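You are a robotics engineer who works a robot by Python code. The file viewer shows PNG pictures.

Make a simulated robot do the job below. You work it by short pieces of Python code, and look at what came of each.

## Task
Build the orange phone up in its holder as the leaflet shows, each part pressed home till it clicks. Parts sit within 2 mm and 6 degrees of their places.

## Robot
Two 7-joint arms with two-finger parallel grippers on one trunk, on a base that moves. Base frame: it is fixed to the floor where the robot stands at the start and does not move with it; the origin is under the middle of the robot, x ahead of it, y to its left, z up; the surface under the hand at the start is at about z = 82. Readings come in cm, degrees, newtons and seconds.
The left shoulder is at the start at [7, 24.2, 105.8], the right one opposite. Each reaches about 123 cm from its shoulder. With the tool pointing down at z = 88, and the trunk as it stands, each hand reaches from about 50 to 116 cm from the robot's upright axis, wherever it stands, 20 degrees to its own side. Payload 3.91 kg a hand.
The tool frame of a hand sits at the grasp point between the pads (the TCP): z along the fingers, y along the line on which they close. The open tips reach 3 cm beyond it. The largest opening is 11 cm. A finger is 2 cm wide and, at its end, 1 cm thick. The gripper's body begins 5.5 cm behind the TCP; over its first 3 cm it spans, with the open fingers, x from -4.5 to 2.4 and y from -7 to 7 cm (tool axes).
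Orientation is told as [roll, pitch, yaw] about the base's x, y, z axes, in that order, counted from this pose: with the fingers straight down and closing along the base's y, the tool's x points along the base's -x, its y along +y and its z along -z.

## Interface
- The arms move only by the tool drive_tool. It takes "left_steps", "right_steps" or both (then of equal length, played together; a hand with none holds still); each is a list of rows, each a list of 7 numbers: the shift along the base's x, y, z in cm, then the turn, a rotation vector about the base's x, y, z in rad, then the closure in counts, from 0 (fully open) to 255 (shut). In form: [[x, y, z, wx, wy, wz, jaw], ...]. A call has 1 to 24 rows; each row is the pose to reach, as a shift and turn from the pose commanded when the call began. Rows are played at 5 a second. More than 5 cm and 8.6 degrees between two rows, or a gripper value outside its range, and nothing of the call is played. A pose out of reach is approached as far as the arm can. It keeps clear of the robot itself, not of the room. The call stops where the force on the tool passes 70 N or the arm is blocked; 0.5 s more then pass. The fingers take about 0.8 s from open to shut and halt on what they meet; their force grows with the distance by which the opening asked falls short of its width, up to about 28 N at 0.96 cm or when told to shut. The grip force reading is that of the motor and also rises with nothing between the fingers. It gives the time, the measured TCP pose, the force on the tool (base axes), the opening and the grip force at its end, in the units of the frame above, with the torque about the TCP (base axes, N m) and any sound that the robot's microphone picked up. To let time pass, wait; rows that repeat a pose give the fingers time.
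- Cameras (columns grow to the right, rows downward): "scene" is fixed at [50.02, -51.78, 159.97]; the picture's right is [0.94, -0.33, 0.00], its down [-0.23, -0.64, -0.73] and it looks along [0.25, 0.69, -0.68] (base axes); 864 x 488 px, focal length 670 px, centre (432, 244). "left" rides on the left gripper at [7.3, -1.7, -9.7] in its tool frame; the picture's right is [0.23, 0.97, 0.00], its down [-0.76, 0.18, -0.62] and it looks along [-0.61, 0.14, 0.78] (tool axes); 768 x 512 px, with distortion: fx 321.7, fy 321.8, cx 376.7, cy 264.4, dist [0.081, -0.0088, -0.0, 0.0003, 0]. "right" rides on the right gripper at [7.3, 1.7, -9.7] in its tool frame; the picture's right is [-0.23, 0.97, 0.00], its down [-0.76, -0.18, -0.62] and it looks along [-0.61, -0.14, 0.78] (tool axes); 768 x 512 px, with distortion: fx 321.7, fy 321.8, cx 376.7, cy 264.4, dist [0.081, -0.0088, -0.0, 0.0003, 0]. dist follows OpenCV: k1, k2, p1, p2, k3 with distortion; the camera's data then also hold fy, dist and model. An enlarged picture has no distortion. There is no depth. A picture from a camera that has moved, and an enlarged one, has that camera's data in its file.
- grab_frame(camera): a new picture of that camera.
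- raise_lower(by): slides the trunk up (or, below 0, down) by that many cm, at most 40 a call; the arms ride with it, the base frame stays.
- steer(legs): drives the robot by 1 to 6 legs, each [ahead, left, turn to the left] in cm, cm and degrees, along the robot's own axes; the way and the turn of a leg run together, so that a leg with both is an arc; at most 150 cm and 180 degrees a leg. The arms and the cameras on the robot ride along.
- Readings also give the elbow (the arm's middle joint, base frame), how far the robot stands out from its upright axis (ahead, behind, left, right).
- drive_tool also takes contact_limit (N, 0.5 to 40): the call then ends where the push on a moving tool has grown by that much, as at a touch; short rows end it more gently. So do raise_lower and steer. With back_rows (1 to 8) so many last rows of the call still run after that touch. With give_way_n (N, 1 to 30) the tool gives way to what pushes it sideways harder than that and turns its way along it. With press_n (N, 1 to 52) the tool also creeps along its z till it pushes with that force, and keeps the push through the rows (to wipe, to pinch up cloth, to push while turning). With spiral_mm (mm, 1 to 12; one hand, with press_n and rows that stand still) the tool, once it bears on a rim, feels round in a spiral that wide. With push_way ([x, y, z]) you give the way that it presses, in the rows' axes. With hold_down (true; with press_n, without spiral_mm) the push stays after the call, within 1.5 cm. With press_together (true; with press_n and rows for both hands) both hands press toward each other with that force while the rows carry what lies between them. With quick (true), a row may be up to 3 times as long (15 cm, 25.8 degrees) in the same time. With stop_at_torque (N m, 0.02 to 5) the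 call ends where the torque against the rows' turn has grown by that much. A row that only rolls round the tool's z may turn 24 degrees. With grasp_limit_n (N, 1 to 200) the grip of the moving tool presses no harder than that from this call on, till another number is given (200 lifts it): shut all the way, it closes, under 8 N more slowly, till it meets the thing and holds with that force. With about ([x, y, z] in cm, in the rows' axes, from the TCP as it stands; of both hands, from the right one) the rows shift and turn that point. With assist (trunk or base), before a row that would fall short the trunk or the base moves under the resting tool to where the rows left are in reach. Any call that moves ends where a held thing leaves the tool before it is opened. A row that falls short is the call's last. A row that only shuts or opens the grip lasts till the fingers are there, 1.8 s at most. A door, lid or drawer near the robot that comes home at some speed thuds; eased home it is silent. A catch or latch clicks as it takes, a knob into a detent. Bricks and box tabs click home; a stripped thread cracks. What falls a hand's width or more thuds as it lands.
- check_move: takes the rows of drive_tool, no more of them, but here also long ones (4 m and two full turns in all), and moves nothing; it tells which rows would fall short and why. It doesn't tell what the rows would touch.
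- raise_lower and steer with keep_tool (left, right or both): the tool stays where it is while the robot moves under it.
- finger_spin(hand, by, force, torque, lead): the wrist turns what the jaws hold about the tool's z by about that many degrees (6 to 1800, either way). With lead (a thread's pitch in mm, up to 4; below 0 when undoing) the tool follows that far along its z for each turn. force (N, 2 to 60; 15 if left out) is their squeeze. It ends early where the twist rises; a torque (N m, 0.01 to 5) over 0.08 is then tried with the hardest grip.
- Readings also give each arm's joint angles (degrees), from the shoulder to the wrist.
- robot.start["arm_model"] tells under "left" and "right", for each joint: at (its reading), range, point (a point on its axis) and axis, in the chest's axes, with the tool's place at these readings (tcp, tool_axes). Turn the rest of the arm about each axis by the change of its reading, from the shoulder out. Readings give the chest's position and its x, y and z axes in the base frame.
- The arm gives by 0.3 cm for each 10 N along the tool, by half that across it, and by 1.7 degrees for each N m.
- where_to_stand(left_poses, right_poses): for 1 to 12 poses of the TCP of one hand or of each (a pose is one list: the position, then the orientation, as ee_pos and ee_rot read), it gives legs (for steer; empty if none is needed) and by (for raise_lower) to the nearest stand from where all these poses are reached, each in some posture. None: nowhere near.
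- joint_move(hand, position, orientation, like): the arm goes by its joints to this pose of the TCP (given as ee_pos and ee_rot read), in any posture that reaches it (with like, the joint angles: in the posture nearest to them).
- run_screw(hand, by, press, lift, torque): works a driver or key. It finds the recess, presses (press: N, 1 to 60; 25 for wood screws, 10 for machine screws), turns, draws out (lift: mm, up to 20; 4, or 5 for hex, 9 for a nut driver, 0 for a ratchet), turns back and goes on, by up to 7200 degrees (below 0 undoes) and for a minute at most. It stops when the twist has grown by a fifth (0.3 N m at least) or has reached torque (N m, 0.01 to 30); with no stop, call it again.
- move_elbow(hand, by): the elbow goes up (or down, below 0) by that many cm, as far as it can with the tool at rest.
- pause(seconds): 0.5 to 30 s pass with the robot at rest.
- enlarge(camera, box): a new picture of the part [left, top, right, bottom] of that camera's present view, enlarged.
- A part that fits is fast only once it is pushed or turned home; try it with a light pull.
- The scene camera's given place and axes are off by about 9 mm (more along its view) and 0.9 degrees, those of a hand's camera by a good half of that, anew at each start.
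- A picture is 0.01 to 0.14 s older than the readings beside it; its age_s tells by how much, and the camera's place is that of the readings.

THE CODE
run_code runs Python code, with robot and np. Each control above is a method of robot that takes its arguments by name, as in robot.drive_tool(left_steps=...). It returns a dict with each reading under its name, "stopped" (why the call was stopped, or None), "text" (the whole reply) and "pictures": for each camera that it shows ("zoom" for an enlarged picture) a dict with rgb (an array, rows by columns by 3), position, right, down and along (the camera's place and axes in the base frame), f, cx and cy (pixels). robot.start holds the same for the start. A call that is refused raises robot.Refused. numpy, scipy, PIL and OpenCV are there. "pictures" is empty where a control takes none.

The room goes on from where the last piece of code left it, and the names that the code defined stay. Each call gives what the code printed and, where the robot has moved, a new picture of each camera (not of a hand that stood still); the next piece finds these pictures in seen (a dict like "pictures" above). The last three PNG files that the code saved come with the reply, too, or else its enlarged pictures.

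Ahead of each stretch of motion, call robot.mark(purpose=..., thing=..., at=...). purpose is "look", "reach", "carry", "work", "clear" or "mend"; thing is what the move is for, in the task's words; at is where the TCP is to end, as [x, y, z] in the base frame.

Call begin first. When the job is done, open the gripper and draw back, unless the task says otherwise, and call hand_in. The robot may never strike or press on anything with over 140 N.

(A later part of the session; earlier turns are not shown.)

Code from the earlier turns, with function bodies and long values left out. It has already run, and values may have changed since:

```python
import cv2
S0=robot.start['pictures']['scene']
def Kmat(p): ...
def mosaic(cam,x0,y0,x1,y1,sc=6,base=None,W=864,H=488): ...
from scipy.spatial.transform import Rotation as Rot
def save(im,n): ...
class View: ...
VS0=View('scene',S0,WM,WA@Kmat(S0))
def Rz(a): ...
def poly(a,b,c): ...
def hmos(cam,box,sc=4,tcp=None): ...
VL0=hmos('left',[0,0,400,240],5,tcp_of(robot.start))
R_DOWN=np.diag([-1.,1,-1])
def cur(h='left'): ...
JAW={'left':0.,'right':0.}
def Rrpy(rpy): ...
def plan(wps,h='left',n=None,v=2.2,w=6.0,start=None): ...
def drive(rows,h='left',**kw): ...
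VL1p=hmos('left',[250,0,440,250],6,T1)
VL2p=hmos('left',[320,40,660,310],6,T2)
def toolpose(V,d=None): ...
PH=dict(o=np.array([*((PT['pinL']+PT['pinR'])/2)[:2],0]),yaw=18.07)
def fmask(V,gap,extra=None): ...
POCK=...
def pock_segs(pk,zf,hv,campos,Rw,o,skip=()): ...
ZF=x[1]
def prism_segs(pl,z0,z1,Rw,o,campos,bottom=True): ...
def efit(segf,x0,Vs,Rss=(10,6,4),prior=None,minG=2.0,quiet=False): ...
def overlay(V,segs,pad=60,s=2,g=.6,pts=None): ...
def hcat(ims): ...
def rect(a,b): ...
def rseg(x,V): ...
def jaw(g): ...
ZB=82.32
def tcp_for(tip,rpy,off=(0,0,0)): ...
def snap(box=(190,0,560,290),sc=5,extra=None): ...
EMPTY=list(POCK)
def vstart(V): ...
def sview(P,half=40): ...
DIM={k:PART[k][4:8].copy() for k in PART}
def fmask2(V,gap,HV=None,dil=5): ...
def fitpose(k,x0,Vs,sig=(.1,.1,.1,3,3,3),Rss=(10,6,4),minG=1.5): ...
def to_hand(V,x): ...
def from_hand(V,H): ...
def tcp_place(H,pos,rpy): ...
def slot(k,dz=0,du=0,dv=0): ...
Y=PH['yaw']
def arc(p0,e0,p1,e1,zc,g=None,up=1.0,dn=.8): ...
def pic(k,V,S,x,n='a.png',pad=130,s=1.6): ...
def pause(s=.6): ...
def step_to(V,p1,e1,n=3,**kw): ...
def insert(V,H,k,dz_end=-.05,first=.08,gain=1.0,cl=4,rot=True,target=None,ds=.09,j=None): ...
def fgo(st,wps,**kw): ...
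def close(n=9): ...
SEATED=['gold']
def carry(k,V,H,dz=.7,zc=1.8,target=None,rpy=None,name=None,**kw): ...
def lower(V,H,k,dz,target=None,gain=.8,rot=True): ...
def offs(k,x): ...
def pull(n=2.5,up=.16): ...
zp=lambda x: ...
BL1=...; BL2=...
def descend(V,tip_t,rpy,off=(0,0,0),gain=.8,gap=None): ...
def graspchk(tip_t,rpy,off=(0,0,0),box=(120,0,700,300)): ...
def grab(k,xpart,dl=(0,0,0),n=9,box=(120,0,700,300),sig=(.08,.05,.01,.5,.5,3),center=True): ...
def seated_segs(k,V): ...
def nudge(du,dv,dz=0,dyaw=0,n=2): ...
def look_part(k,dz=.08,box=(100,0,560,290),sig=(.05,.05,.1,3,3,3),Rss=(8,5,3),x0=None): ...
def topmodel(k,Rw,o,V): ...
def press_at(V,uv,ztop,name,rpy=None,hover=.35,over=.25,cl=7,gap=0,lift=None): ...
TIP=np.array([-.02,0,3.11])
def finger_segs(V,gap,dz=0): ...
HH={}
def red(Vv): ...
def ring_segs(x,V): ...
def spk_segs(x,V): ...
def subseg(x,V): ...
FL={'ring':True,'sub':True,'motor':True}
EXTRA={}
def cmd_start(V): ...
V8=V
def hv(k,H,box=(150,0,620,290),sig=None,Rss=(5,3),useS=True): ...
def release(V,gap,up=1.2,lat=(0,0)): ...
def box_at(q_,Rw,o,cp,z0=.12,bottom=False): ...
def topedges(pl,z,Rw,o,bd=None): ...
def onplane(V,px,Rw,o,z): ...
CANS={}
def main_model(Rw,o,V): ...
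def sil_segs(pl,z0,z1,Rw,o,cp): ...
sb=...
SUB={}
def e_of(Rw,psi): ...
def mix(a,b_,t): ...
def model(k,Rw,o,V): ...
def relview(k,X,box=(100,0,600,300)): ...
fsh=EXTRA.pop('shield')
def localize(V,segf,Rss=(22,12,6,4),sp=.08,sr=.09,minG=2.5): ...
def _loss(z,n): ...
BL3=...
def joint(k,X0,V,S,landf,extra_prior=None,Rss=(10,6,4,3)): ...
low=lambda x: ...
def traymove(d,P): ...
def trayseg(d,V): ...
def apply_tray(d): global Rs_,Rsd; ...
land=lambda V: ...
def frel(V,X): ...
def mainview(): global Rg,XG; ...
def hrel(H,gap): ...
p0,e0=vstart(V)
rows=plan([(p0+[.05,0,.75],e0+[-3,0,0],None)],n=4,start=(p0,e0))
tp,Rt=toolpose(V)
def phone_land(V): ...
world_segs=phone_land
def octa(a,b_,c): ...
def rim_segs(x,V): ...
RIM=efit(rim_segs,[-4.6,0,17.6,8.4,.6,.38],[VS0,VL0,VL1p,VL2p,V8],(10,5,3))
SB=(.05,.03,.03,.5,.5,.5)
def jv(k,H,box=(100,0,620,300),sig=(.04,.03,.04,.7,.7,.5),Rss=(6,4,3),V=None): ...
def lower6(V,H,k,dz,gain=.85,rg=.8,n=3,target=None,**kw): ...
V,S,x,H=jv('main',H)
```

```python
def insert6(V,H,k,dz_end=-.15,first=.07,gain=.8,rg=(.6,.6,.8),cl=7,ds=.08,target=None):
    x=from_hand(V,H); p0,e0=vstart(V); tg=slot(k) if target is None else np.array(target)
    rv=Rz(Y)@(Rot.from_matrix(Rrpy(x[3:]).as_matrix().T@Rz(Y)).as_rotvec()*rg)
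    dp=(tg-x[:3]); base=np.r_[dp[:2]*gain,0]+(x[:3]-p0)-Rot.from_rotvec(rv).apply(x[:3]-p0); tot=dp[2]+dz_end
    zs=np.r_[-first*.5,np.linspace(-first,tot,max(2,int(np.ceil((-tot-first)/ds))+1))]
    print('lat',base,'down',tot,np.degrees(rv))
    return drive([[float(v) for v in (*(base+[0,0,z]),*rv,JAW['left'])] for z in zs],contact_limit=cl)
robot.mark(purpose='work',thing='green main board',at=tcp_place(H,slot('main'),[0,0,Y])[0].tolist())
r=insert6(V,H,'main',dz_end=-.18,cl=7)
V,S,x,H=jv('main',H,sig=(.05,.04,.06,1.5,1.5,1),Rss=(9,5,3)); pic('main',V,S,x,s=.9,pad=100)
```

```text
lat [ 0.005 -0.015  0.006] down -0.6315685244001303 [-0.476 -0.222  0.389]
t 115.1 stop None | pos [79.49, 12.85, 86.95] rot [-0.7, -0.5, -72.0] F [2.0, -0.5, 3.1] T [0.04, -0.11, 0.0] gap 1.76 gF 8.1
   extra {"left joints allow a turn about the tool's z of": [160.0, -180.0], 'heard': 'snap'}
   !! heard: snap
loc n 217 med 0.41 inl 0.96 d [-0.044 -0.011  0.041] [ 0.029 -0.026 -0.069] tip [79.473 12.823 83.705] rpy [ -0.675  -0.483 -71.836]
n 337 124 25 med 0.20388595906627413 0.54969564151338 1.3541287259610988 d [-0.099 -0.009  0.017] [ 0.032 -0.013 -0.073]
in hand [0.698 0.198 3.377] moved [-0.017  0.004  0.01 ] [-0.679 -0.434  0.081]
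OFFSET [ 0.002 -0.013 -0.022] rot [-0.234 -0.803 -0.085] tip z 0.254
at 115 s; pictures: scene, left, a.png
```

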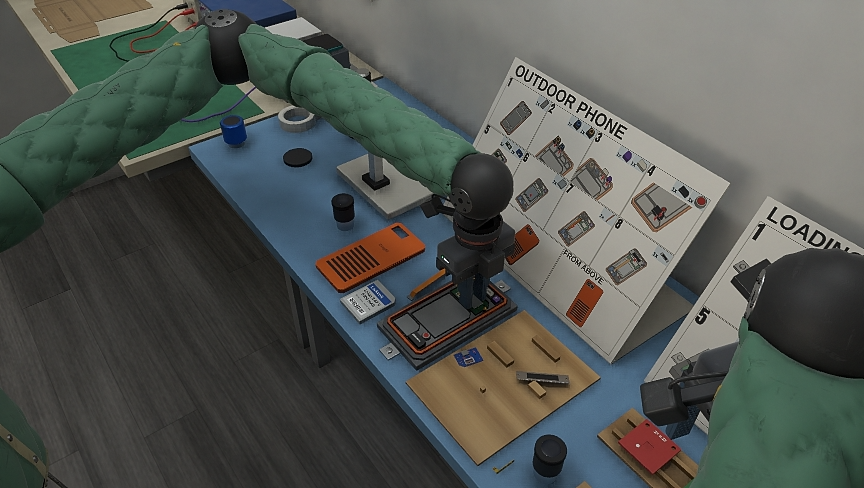

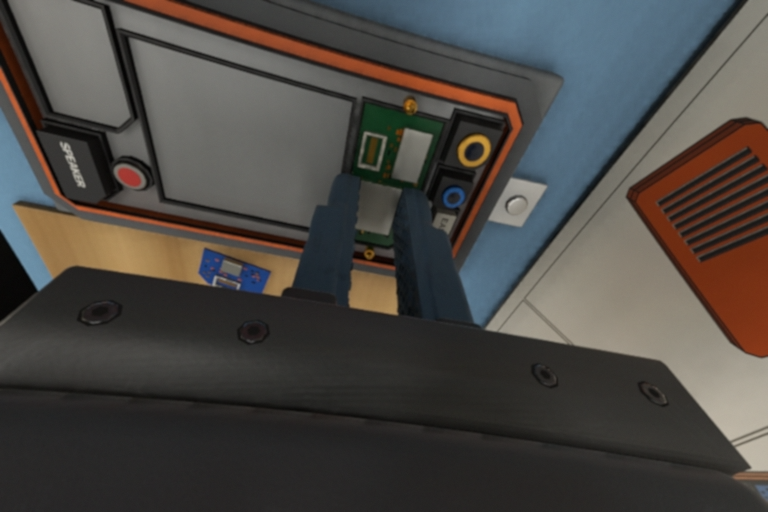

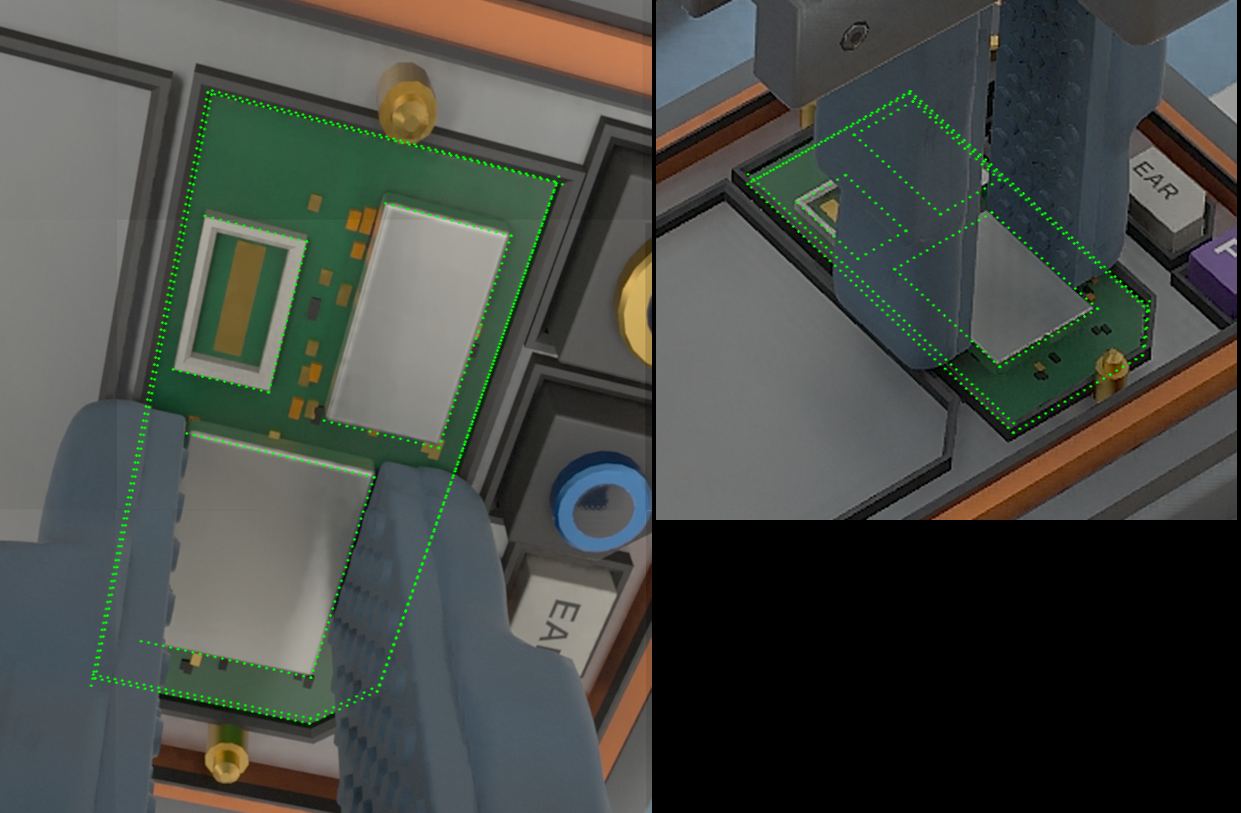

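```python
m,A=mosaic('scene',440,325,590,410); ST=View('scene',S0,m,A@Kmat(S0))
def fit3(f,X0,Vs,Rss=(16,9,5,3),d0=(0,0,0)):
    d=efit(lambda d,V:f(Rz(d[2])@Rrpy(X0[3:6]).as_matrix(),X0[:3]+[d[0],d[1],0],V),d0,Vs,Rss,prior=lambda d:d/[1,1,5]); X=np.array(X0[:6],float); X[:2]+=d[:2]; X[5]+=d[2]; print('moved',d); return X
dT=efit(lambda d,V:sum([prism_segs(rect(*B[4:6]),0,.8,Rz(B[3]+d[2]),traymove(d,B[:3]),V.pose()[1]) for B in (BL1,BL2,BL3)],[]),[-.1,.1,0],[ST],(12,6,3)); print('tray',dT); apply_tray(dT)
XS=fit3(lambda Rw,o,V:model('sub',Rw,o,V),np.r_[sb[:3],0,0,sb[3]],[ST],(8,5,3)); sb[:2]=XS[:2]; sb[3]=XS[5]; Rs_=Rz(sb[3])
save(overlay(ST,model('sub',Rs_,sb[:3],ST)+fsh(ST)+rseg(BL1,ST)+rseg(BL3,ST),30,2),'b.png')
EMPTY.remove('main')
EXTRA['main']=lambda V:sum([box_at(CANS[n],Rz(Y),slot('main'),V.pose()[1]) for n in CANS],[])
EXTRA['motor']=lambda V:model('motor',np.eye(3),slot('motor'),V)
robot.mark(purpose='clear',thing='green main board',at=(vstart(V)[0]+[0,0,1.6]).tolist())
st=release(V,2.2,up=1.6)
rpy=[0,0,sb[3]]; tip_t=Rs_@[.35,-.2,.2]+sb[:3]
robot.mark(purpose='reach',thing='blue small board',at=tcp_for(tip_t,rpy).tolist())
p1=tcp_for(tip_t+[0,0,.7],rpy)
fgo(st,arc(*st,p1,rpy,st[0][2]+.6,up=.3,dn=1.2),v=1.8)
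EXTRA['sub']=lambda V:model('sub',Rs_,sb[:3],V); EXTRA['bl']=lambda V:rseg(BL1,V)+rseg(BL2,V)+rseg(BL3,V)
V=snap((100,0,700,300)); sg=localize(V,world_segs); V11=V
save(cv2.resize(overlay(V,sg+finger_segs(V,V.gap),900,1),None,fx=.55,fy=.55,interpolation=cv2.INTER_AREA),'a.png')
```

```text
n [146] med 0.29 inl 0.95
tray [-0.065  0.156 -0.397]
  n [63] med 0.2 inl 0.95
moved [-0.001  0.003  0.095]
t 116.4 stop None | pos [79.53, 12.94, 88.27] rot [-0.7, -0.4, -72.0] F [0.1, 0.5, 0.3] T [-0.02, 0.02, 0.0] gap 2.14 gF 0.0
   extra {"left joints allow a turn about the tool's z of": [160.0, -180.0]}
t 118.3 stop None | pos [74.91, 3.42, 86.15] rot [-0.4, -0.1, -85.9] F [-0.8, -0.5, 0.1] T [-0.02, -0.04, 0.02] gap 2.14 gF 0.0
   extra {"left joints allow a turn about the tool's z of": [150.0, -190.0]}
loc n 260 med 0.96 inl 0.62 d [ 0.114 -0.036  0.047] [ 0.013  0.035 -0.077] tip [74.938  3.406 83.091] rpy [ -0.397   0.079 -85.863]
at 118 s; pictures: scene, left, b.png, a.png
```

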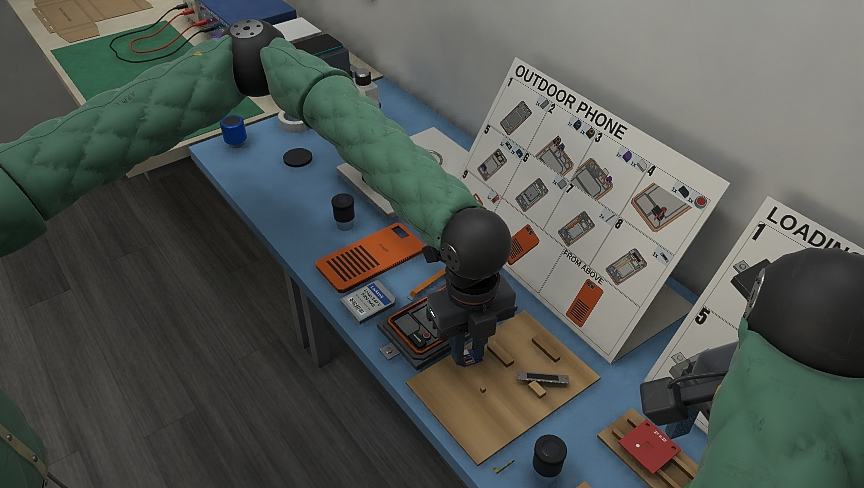

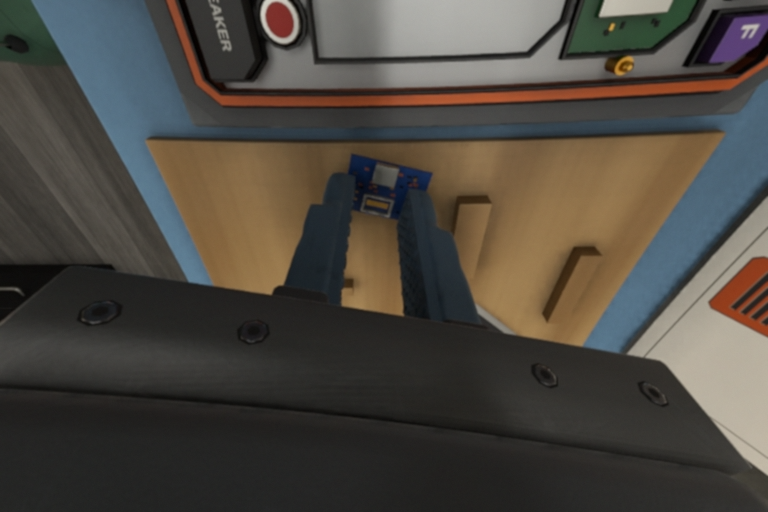

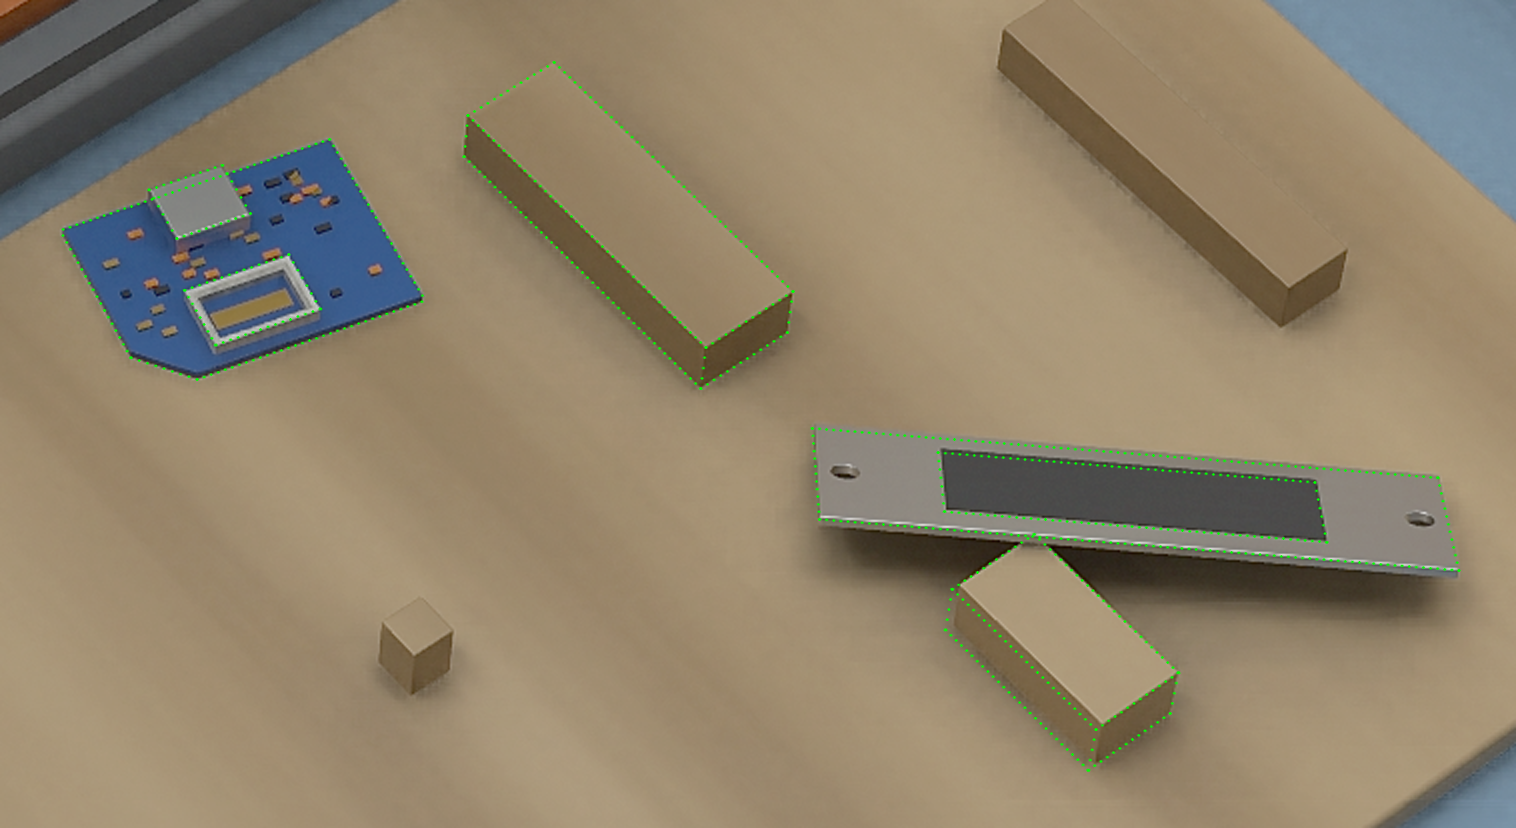

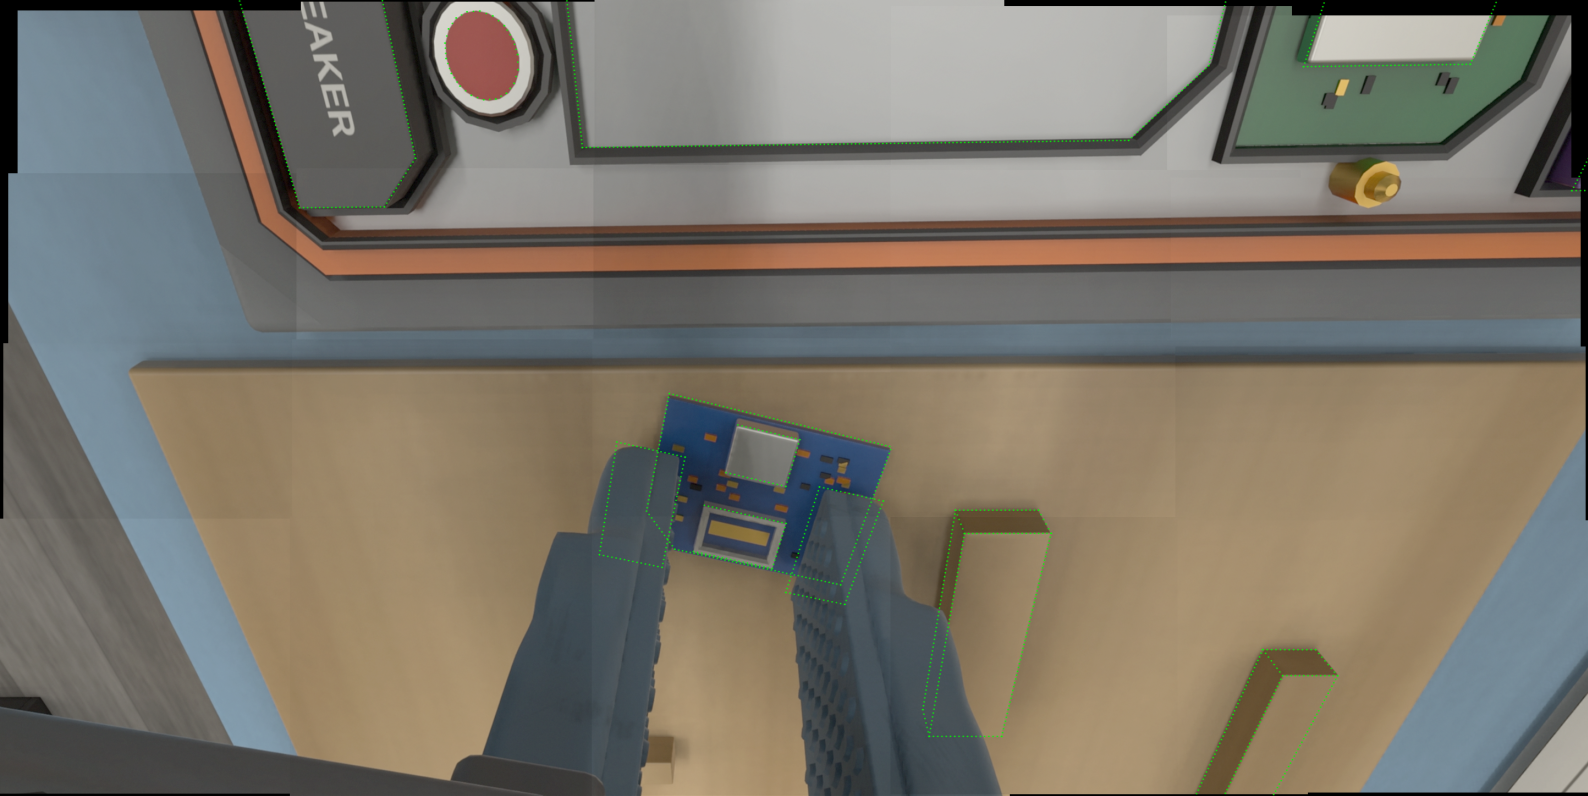

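```python
descend(V,tip_t+[0,0,.01],[-.1,0,rpy[2]]); V,err=graspchk(tip_t,rpy,box=(100,0,700,300))
frel(V,np.r_[sb[:3],0,0,sb[3]])
zt=V.tip[2]-ZB
if .14<zt<.255:
    EXTRA.pop('sub')
    V,S,x,H=grab('sub',[*sb[:3],0,0,sb[3]],box=(100,0,700,300),sig=(.1,.1,.003,.2,.2,3),center=False); RH=R_DOWN; hrel(H,V.gap); pic('sub',V,S,x,s=1.2,pad=100)
else: save(overlay(V,model('sub',Rs_,sb[:3],V),100,1.2),'a.png')
```

```text
t 119.2 stop None | pos [74.96, 3.41, 85.79] rot [0.0, -0.2, -86.4] F [0.2, 0.5, -0.1] T [-0.01, -0.02, 0.01] gap 2.14 gF 0.1
   extra {"left joints allow a turn about the tool's z of": [150.0, -190.0]}
loc n 251 med 1.03 inl 0.57 d [0.145 0.009 0.052] [-0.003 -0.044 -0.16 ] tip [75.027  3.405 82.574] rpy [  0.024  -0.102 -86.349]
err [-0.039 -0.019  0.054]
tip in part [ 0.311 -0.219  0.254]
[[ 1.308 -1.292  0.255  0.256]
 [-0.692 -1.286  0.252  0.252]
 [-0.695 -2.336  0.251  0.252]
 [ 1.305 -2.342  0.255  0.255]
 [ 1.314  0.848  0.256  0.257]
 [-0.686  0.854  0.252  0.253]
 [-0.683  1.904  0.253  0.253]
 [ 1.317  1.898  0.256  0.257]]
t 120.2 stop None | pos [75.16, 3.49, 85.87] rot [-0.1, 0.0, -86.4] F [0.6, -0.6, -0.5] T [0.04, 0.0, -0.02] gap 1.34 gF 8.3
   extra {'left_mean force': [0.11, 0.12, -0.09], 'right_mean force': [0.42, -0.04, 0.07], "left joints allow a turn about the tool's z of": [150.0, -190.0]}
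loc n 181 med 0.68 inl 0.67 d [-0.032 -0.086 -0.011] [ 0.09  -0.083 -0.013] tip [75.071  3.318 82.615] rpy [ -0.134   0.141 -86.352]
loc n 181 med 0.68 inl 0.67 d [-0.028 -0.085 -0.011] [ 0.09  -0.084 -0.013] tip [75.071  3.319 82.615] rpy [ -0.135   0.145 -86.352]
  n [83, 24] med 0.28 inl 0.64
part [ 75.266   3.664  82.321   0.109  -0.052 -86.258] in hand [0.312 0.217 3.404] moved [-0.069  0.036 -0.002] [-0.11  -0.055  0.068]
offset from seat (u,v,z) [ 3.986 -9.717 -1.131] yaw -104.35
pad corners in part
 [[ 1.311 -0.888  0.293]
 [-0.689 -0.884  0.3  ]
 [ 1.314  0.452  0.287]
 [-0.686  0.456  0.294]]
tilt [-0.244  0.197 -0.094]
at 120 s; pictures: scene, left, a.png
```

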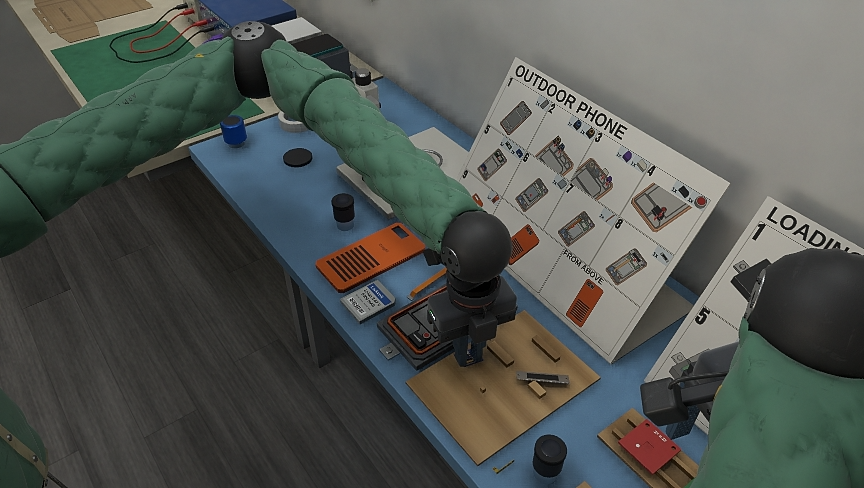

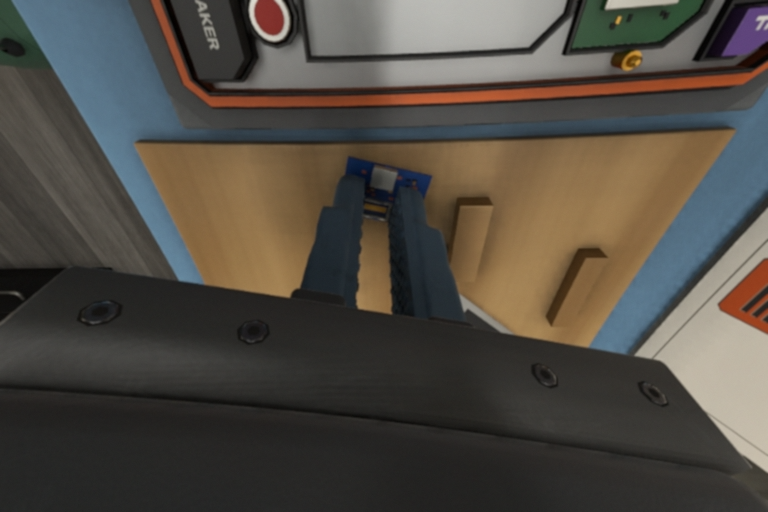

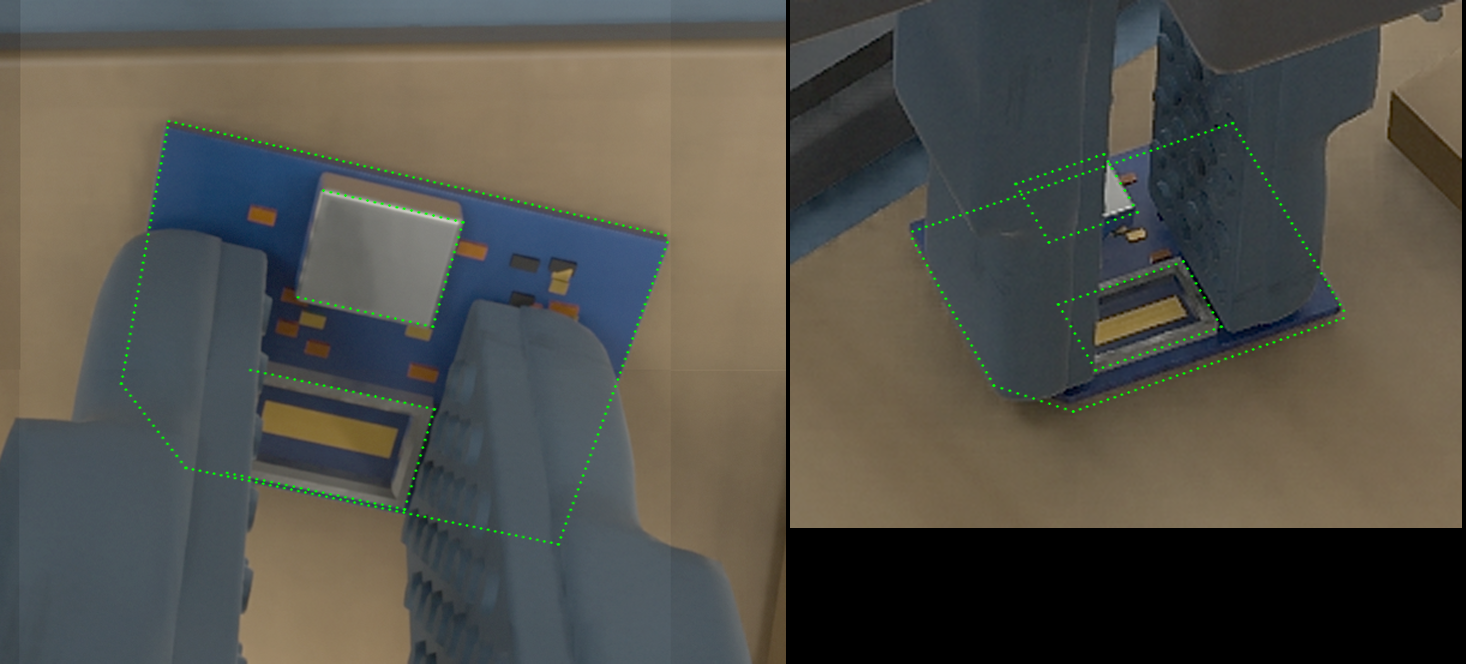

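```python
x0=np.r_[sb[:3],0,0,sb[3]]
V.d=np.zeros(6); fmask2(V,V.gap); localize(V,lambda V:model('sub',Rs_,sb[:3],V)+world_segs(V))
x=joint('sub',x0,V,S,world_segs,lambda x:np.r_[(x[2]-ZB)/.005,x[3:5]/.1],(8,5,3)); H=to_hand(V,x); print(x); hrel(H,V.gap)
x2=fitpose('sub',x,[V],(.3,.3,.3,.1,.1,3),(5,3)); hrel(to_hand(V,x2),V.gap)
save(hcat([overlay(V,model('sub',Rrpy(x[3:]).as_matrix(),x[:3],V),60,1.2),overlay(S,model('sub',Rrpy(x[3:]).as_matrix(),x[:3],S)+finger_segs(V,V.gap),30,3.4)]),'a.png')
```

```text
loc n 203 med 1.07 inl 0.63 d [ 0.079 -0.104 -0.276] [ 0.09  -0.02   0.042] tip [75.042  3.396 82.657] rpy [ -0.109   0.25  -86.617]
n 135 82 23 med 0.6549533162302749 0.41909733909956826 0.44188218161211806 d [ 0.024 -0.081 -0.28 ] [ 0.096 -0.012  0.04 ]
[ 75.252   3.723  82.336   0.049  -0.095 -86.382]
pad corners in part
 [[ 1.295 -0.903  0.322]
 [-0.705 -0.895  0.332]
 [ 1.301  0.437  0.317]
 [-0.699  0.445  0.328]]
tilt [-0.184  0.293 -0.239]
  n [84] med 0.16 inl 0.81
pad corners in part
 [[ 1.322 -0.884  0.271]
 [-0.678 -0.883  0.28 ]
 [ 1.322  0.456  0.266]
 [-0.678  0.457  0.275]]
tilt [-0.203  0.238 -0.023]
at 120 s; pictures: a.png
```

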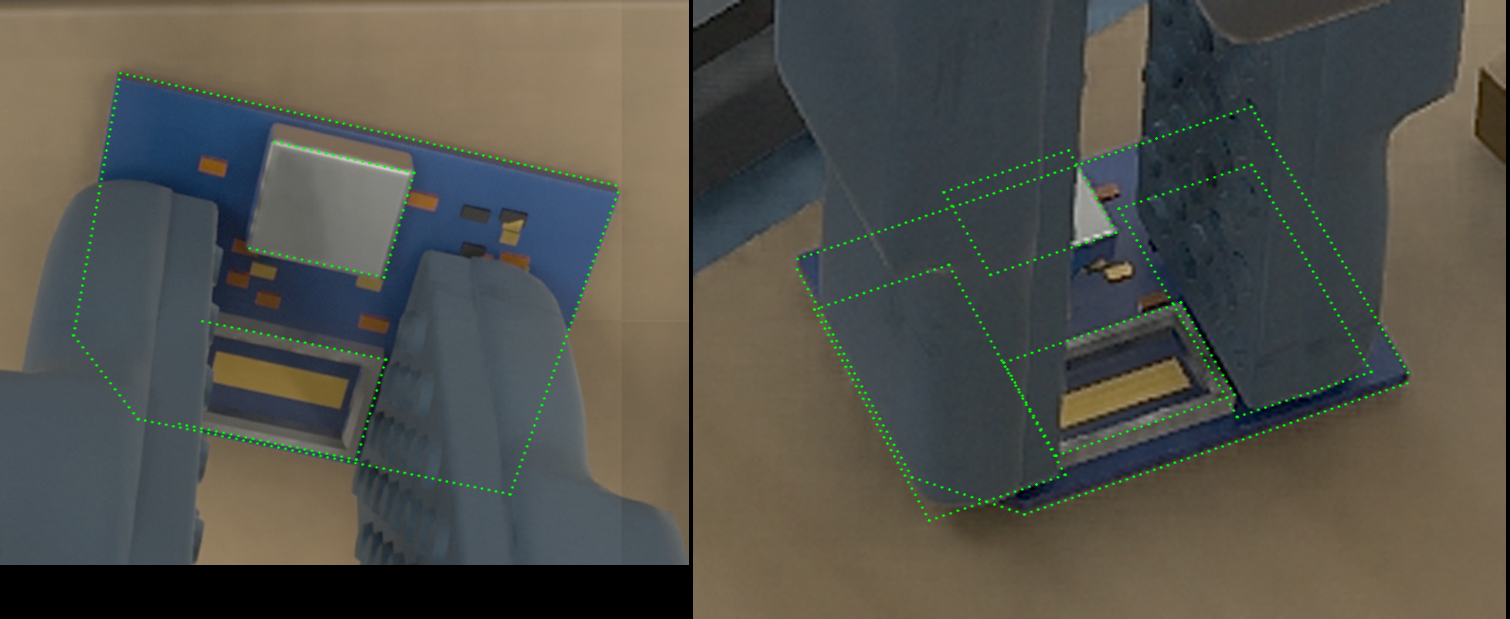

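```python
robot.mark(purpose='mend',thing='blue small board',at=(vstart(V)[0]-[0,0,.09]).tolist())
drive([[0,0,-.03,0,0,0,jaw(1.8)],[0,0,-.09,0,0,0,jaw(1.8)],[0,0,-.09,0,0,0,jaw(1.8)],[0,0,-.09,0,0,0,255.]],grasp_limit_n=9)
xs_=x.copy(); xs_[2]=ZB
V=snap((100,0,700,300)); fmask2(V,V.gap); localize(V,lambda V:model('sub',Rrpy(xs_[3:]).as_matrix(),xs_[:3],V)+world_segs(V)); S=sview(V.tip); fmask2(S,V.gap,V,5)
x=joint('sub',xs_,V,S,world_segs,lambda x:np.r_[(x[2]-ZB)/.005,x[3:5]/.1],(12,8,5,3)); H=to_hand(V,x); print(x); hrel(H,V.gap)
x2=fitpose('sub',x,[V],(.3,.3,.3,.1,.1,3),(5,3)); H2=to_hand(V,x2); hrel(H2,V.gap)
save(hcat([overlay(V,model('sub',Rrpy(x[3:]).as_matrix(),x[:3],V),60,1.2),overlay(S,model('sub',Rrpy(x[3:]).as_matrix(),x[:3],S)+finger_segs(V,V.gap),30,3.4)]),'a.png')
```

```text
t 121.8 stop None | pos [75.04, 3.4, 85.76] rot [0.0, 0.1, -86.4] F [-0.3, -1.5, 0.0] T [0.01, 0.02, -0.04] gap 1.34 gF 8.0
   extra {'left_mean force': [-0.12, 0.06, 0.2], 'right_mean force': [0.05, -0.13, 0.15], "left joints allow a turn about the tool's z of": [150.0, -190.0]}
loc n 245 med 0.61 inl 0.7 d [0.068 0.025 0.035] [-0.038 -0.079 -0.051] tip [75.013  3.342 82.508] rpy [ -0.073   0.225 -86.379]
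n 188 84 22 med 0.6474553451010251 0.35306424288993055 0.6372991722542459 d [0.039 0.039 0.031] [-0.035 -0.073 -0.052]
[ 75.194   3.722  82.329   0.036   0.06  -86.223]
pad corners in part
 [[ 1.347 -0.879  0.181]
 [-0.653 -0.873  0.186]
 [ 1.351  0.461  0.178]
 [-0.649  0.467  0.183]]
tilt [-0.124  0.137 -0.16 ]
  n [84] med 0.25 inl 0.82
pad corners in part
 [[ 1.339 -0.878  0.201]
 [-0.661 -0.876  0.205]
 [ 1.34   0.462  0.198]
 [-0.66   0.464  0.202]]
tilt [-0.144  0.103 -0.055]
at 122 s; pictures: scene, a.png
```

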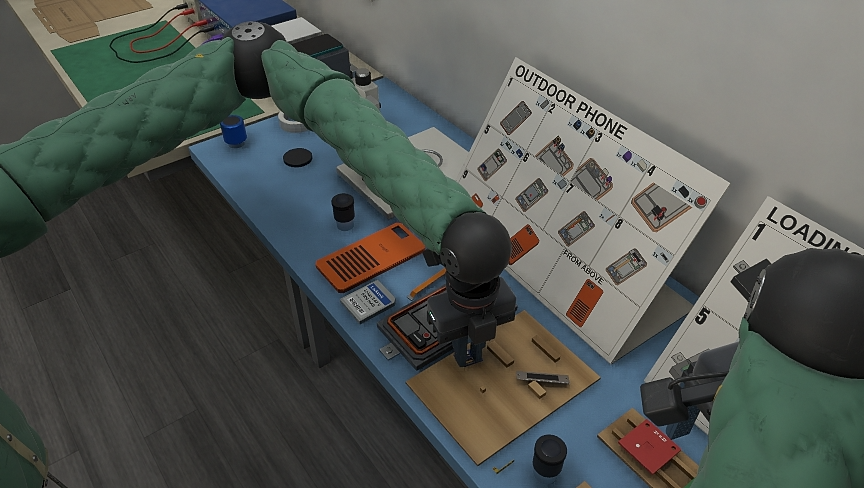

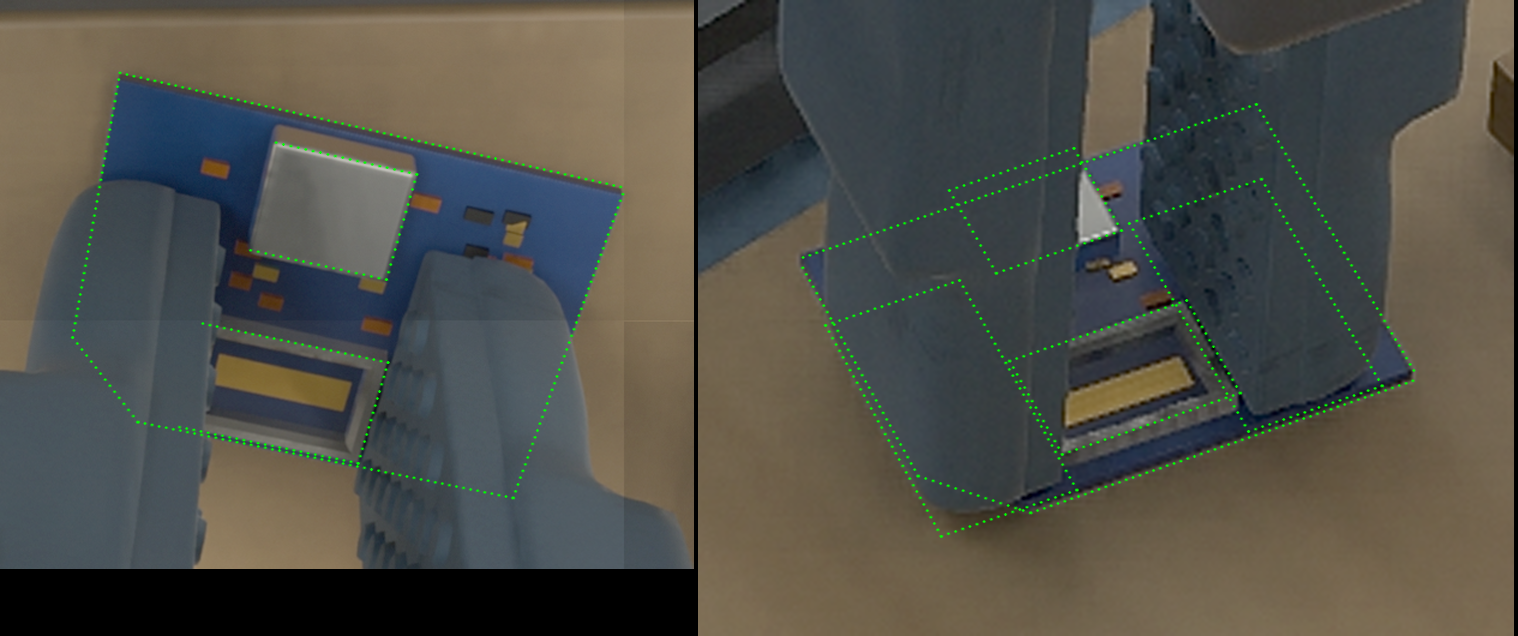

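```python
H=H2; EXTRA.pop('bl')
carry('sub',V,H,dz=1.05,name='blue small board',zc=1.3,up=2.0,dn=.5)
V,S,x,H=jv('sub',H,sig=(.03,.03,.03,.4,.4,.5))
if V.gap>1.2 and np.abs(offs('sub',x)[:2]).max()<.3:
    lower6(V,H,'sub',.37,n=4,contact_limit=3)
    V,S,x,H=jv('sub',H,sig=(.03,.03,.03,.4,.4,.5))
pic('sub',V,S,x,s=1.2,pad=100)
```

```text
[ -0.089   0.197 -86.383] [-0.144  0.103 18.034] 18 every row is in reach
t 125.9 stop None | pos [68.97, 11.7, 87.81] rot [0.1, -0.2, 17.8] F [0.5, -0.4, -0.4] T [-0.02, 0.0, 0.03] gap 1.33 gF 8.5
   extra {"left joints allow a turn about the tool's z of": [260.0, -80.0]}
loc n 118 med 0.41 inl 0.94 d [-0.027  0.021 -0.088] [-0.078 -0.044 -0.071] tip [68.957 11.673 84.737] rpy [ 0.135 -0.108 17.863]
n 162 80 25 med 0.3524242662246542 1.2118595450945155 1.1219202821214163 d [-0.038  0.034 -0.104] [-0.079 -0.039 -0.06 ]
in hand [0.316 0.192 3.304] moved [-0.023 -0.015 -0.008] [-0.053  0.09  -0.168]
OFFSET [0.138 0.05  1.099] rot [ 0.326 -0.107 -0.019] tip z 1.293
cmd [-0.098 -0.077 -0.729] [-0.274  0.     0.015]
t 127.0 stop None | pos [68.85, 11.6, 87.24] rot [0.1, -0.2, 17.7] F [-0.7, 0.2, -0.3] T [0.03, 0.02, 0.0] gap 1.33 gF 8.3
   extra {"left joints allow a turn about the tool's z of": [260.0, -80.0]}
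loc n 88 med 0.37 inl 0.95 d [-0.011  0.02  -0.066] [-0.041 -0.025 -0.067] tip [68.797 11.608 83.986] rpy [ 0.054 -0.164 17.775]
n 120 80 23 med 0.32536156174287534 1.7514532150205935 1.486093503608339 d [ 0.     0.039 -0.078] [-0.042 -0.027 -0.052]
in hand [0.309 0.193 3.326] moved [-0.006  0.001  0.022] [-0.089  0.323  0.023]
OFFSET [-0.028  0.039  0.33 ] rot [ 0.356  0.159 -0.126] tip z 0.547
at 127 s; pictures: scene, left, a.png
```

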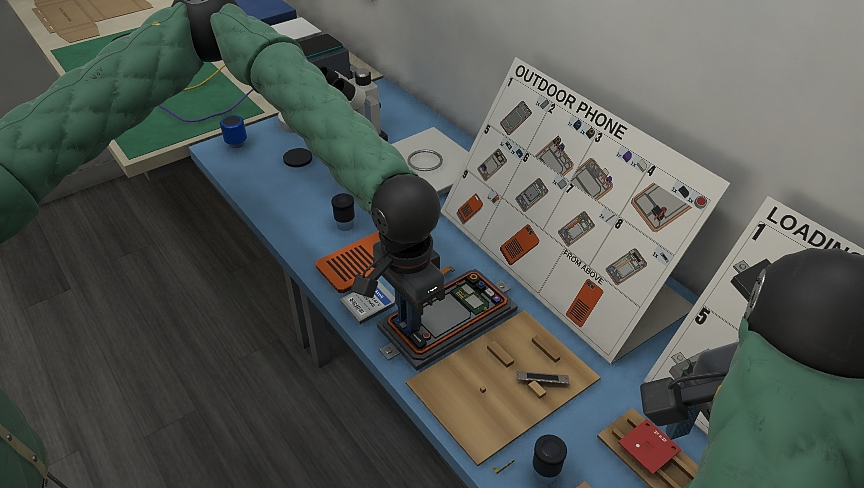

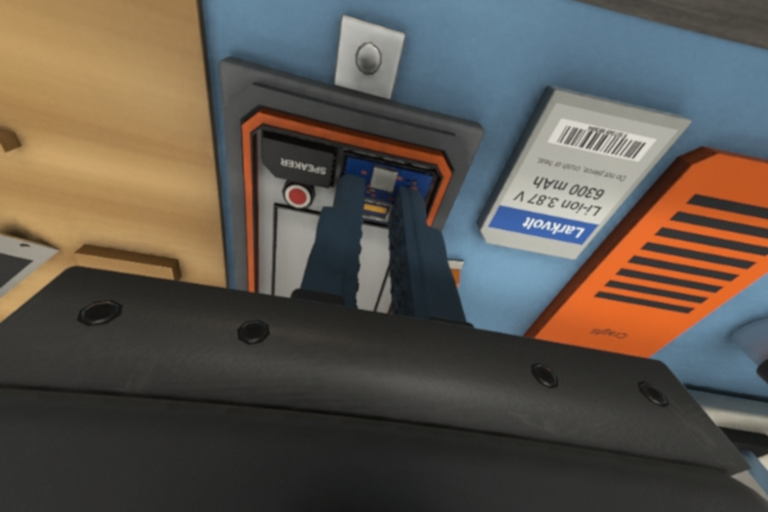

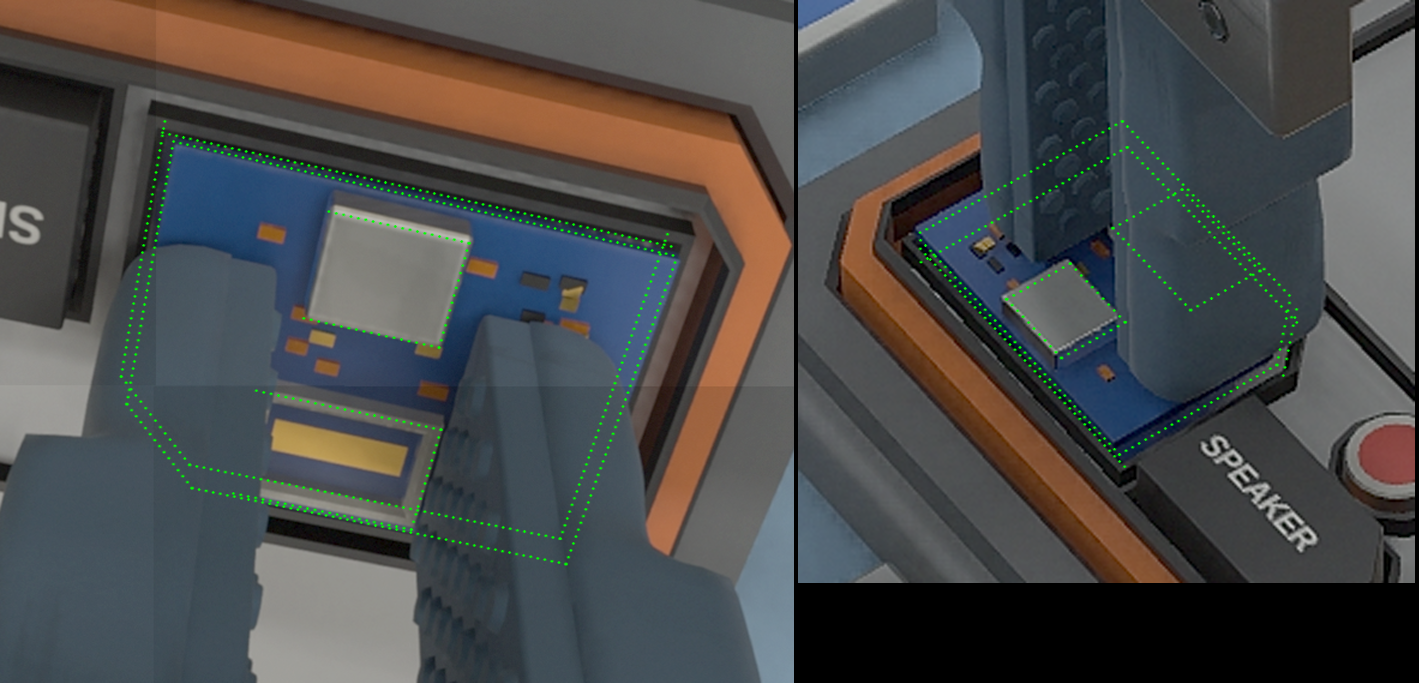

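```python
_model2=model
def model(k,Rw,o,V):
    if k=='sub': return topedges(poly(2.6,3.6,.6),.12,Rw,o,bd=1)[1:]+topedges(rect(*SUB['usb'][2:4])+SUB['usb'][:2],SUB['usb'][4],Rw,o,bd=1)
    return _model2(k,Rw,o,V)
V,S,x,H=jv('sub',H2,sig=(.03,.03,.03,.3,.3,.5),V=V); pic('sub',V,S,x,'b.png',s=1.2,pad=60)
V12=hmos('left',[420,40,768,370],5,cur()); V12.d=V.d.copy(); fmask(V12,V.gap)
if np.abs(offs('sub',x)[:2]).max()<.1:
    robot.mark(purpose='work',thing='blue small board',at=tcp_place(H,slot('sub'),[0,0,Y])[0].tolist())
    r=insert6(V,H,'sub',dz_end=-.15,first=.03,cl=7,rg=(.3,.3,.8))
    V,S,x,H=jv('sub',H,sig=(.05,.04,.06,1.5,1.5,1),Rss=(9,5,3)); pic('sub',V,S,x,s=1.2,pad=60)
```

```text
loc n 88 med 0.37 inl 0.95 d [-0.011  0.02  -0.066] [-0.041 -0.025 -0.067] tip [68.797 11.608 83.986] rpy [ 0.054 -0.164 17.775]
n 120 55 25 med 0.33079153384849685 0.28866806744317697 0.3827907122562655 d [ 0.008  0.062 -0.1  ] [-0.045 -0.025 -0.033]
in hand [0.351 0.212 3.283] moved [ 0.012  0.005 -0.028] [ 0.034 -0.002  0.069]
OFFSET [-0.075  0.061  0.39 ] rot [ 0.194 -0.237 -0.362] tip z 0.564
lat [ 0.076 -0.022 -0.   ] down -0.5399434420576995 [-0.077  0.05   0.29 ]
t 129.0 stop None | pos [68.92, 11.62, 86.9] rot [-0.2, 0.2, 18.2] F [-0.1, 1.6, 7.3] T [-0.08, -0.03, 0.01] gap 1.33 gF 8.0
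   extra {"left joints allow a turn about the tool's z of": [260.0, -80.0]}
loc n 56 med 0.38 inl 0.89 d [ 0.015 -0.021 -0.045] [ 0.052  0.07  -0.011] tip [69.076 11.688 83.827] rpy [-0.3    0.028 18.332]
n 100 61 12 med 0.34911147908111206 1.4757732404974853 0.3954417592296136 d [ 0.009 -0.009 -0.05 ] [ 0.086  0.065 -0.086]
in hand [0.329 0.216 3.256] moved [-0.022  0.004 -0.027] [-0.247 -1.136 -0.006]
OFFSET [0.272 0.029 0.151] rot [ 0.058 -1.2    0.234] tip z 0.298
at 129 s; pictures: scene, left, b.png, a.png
```

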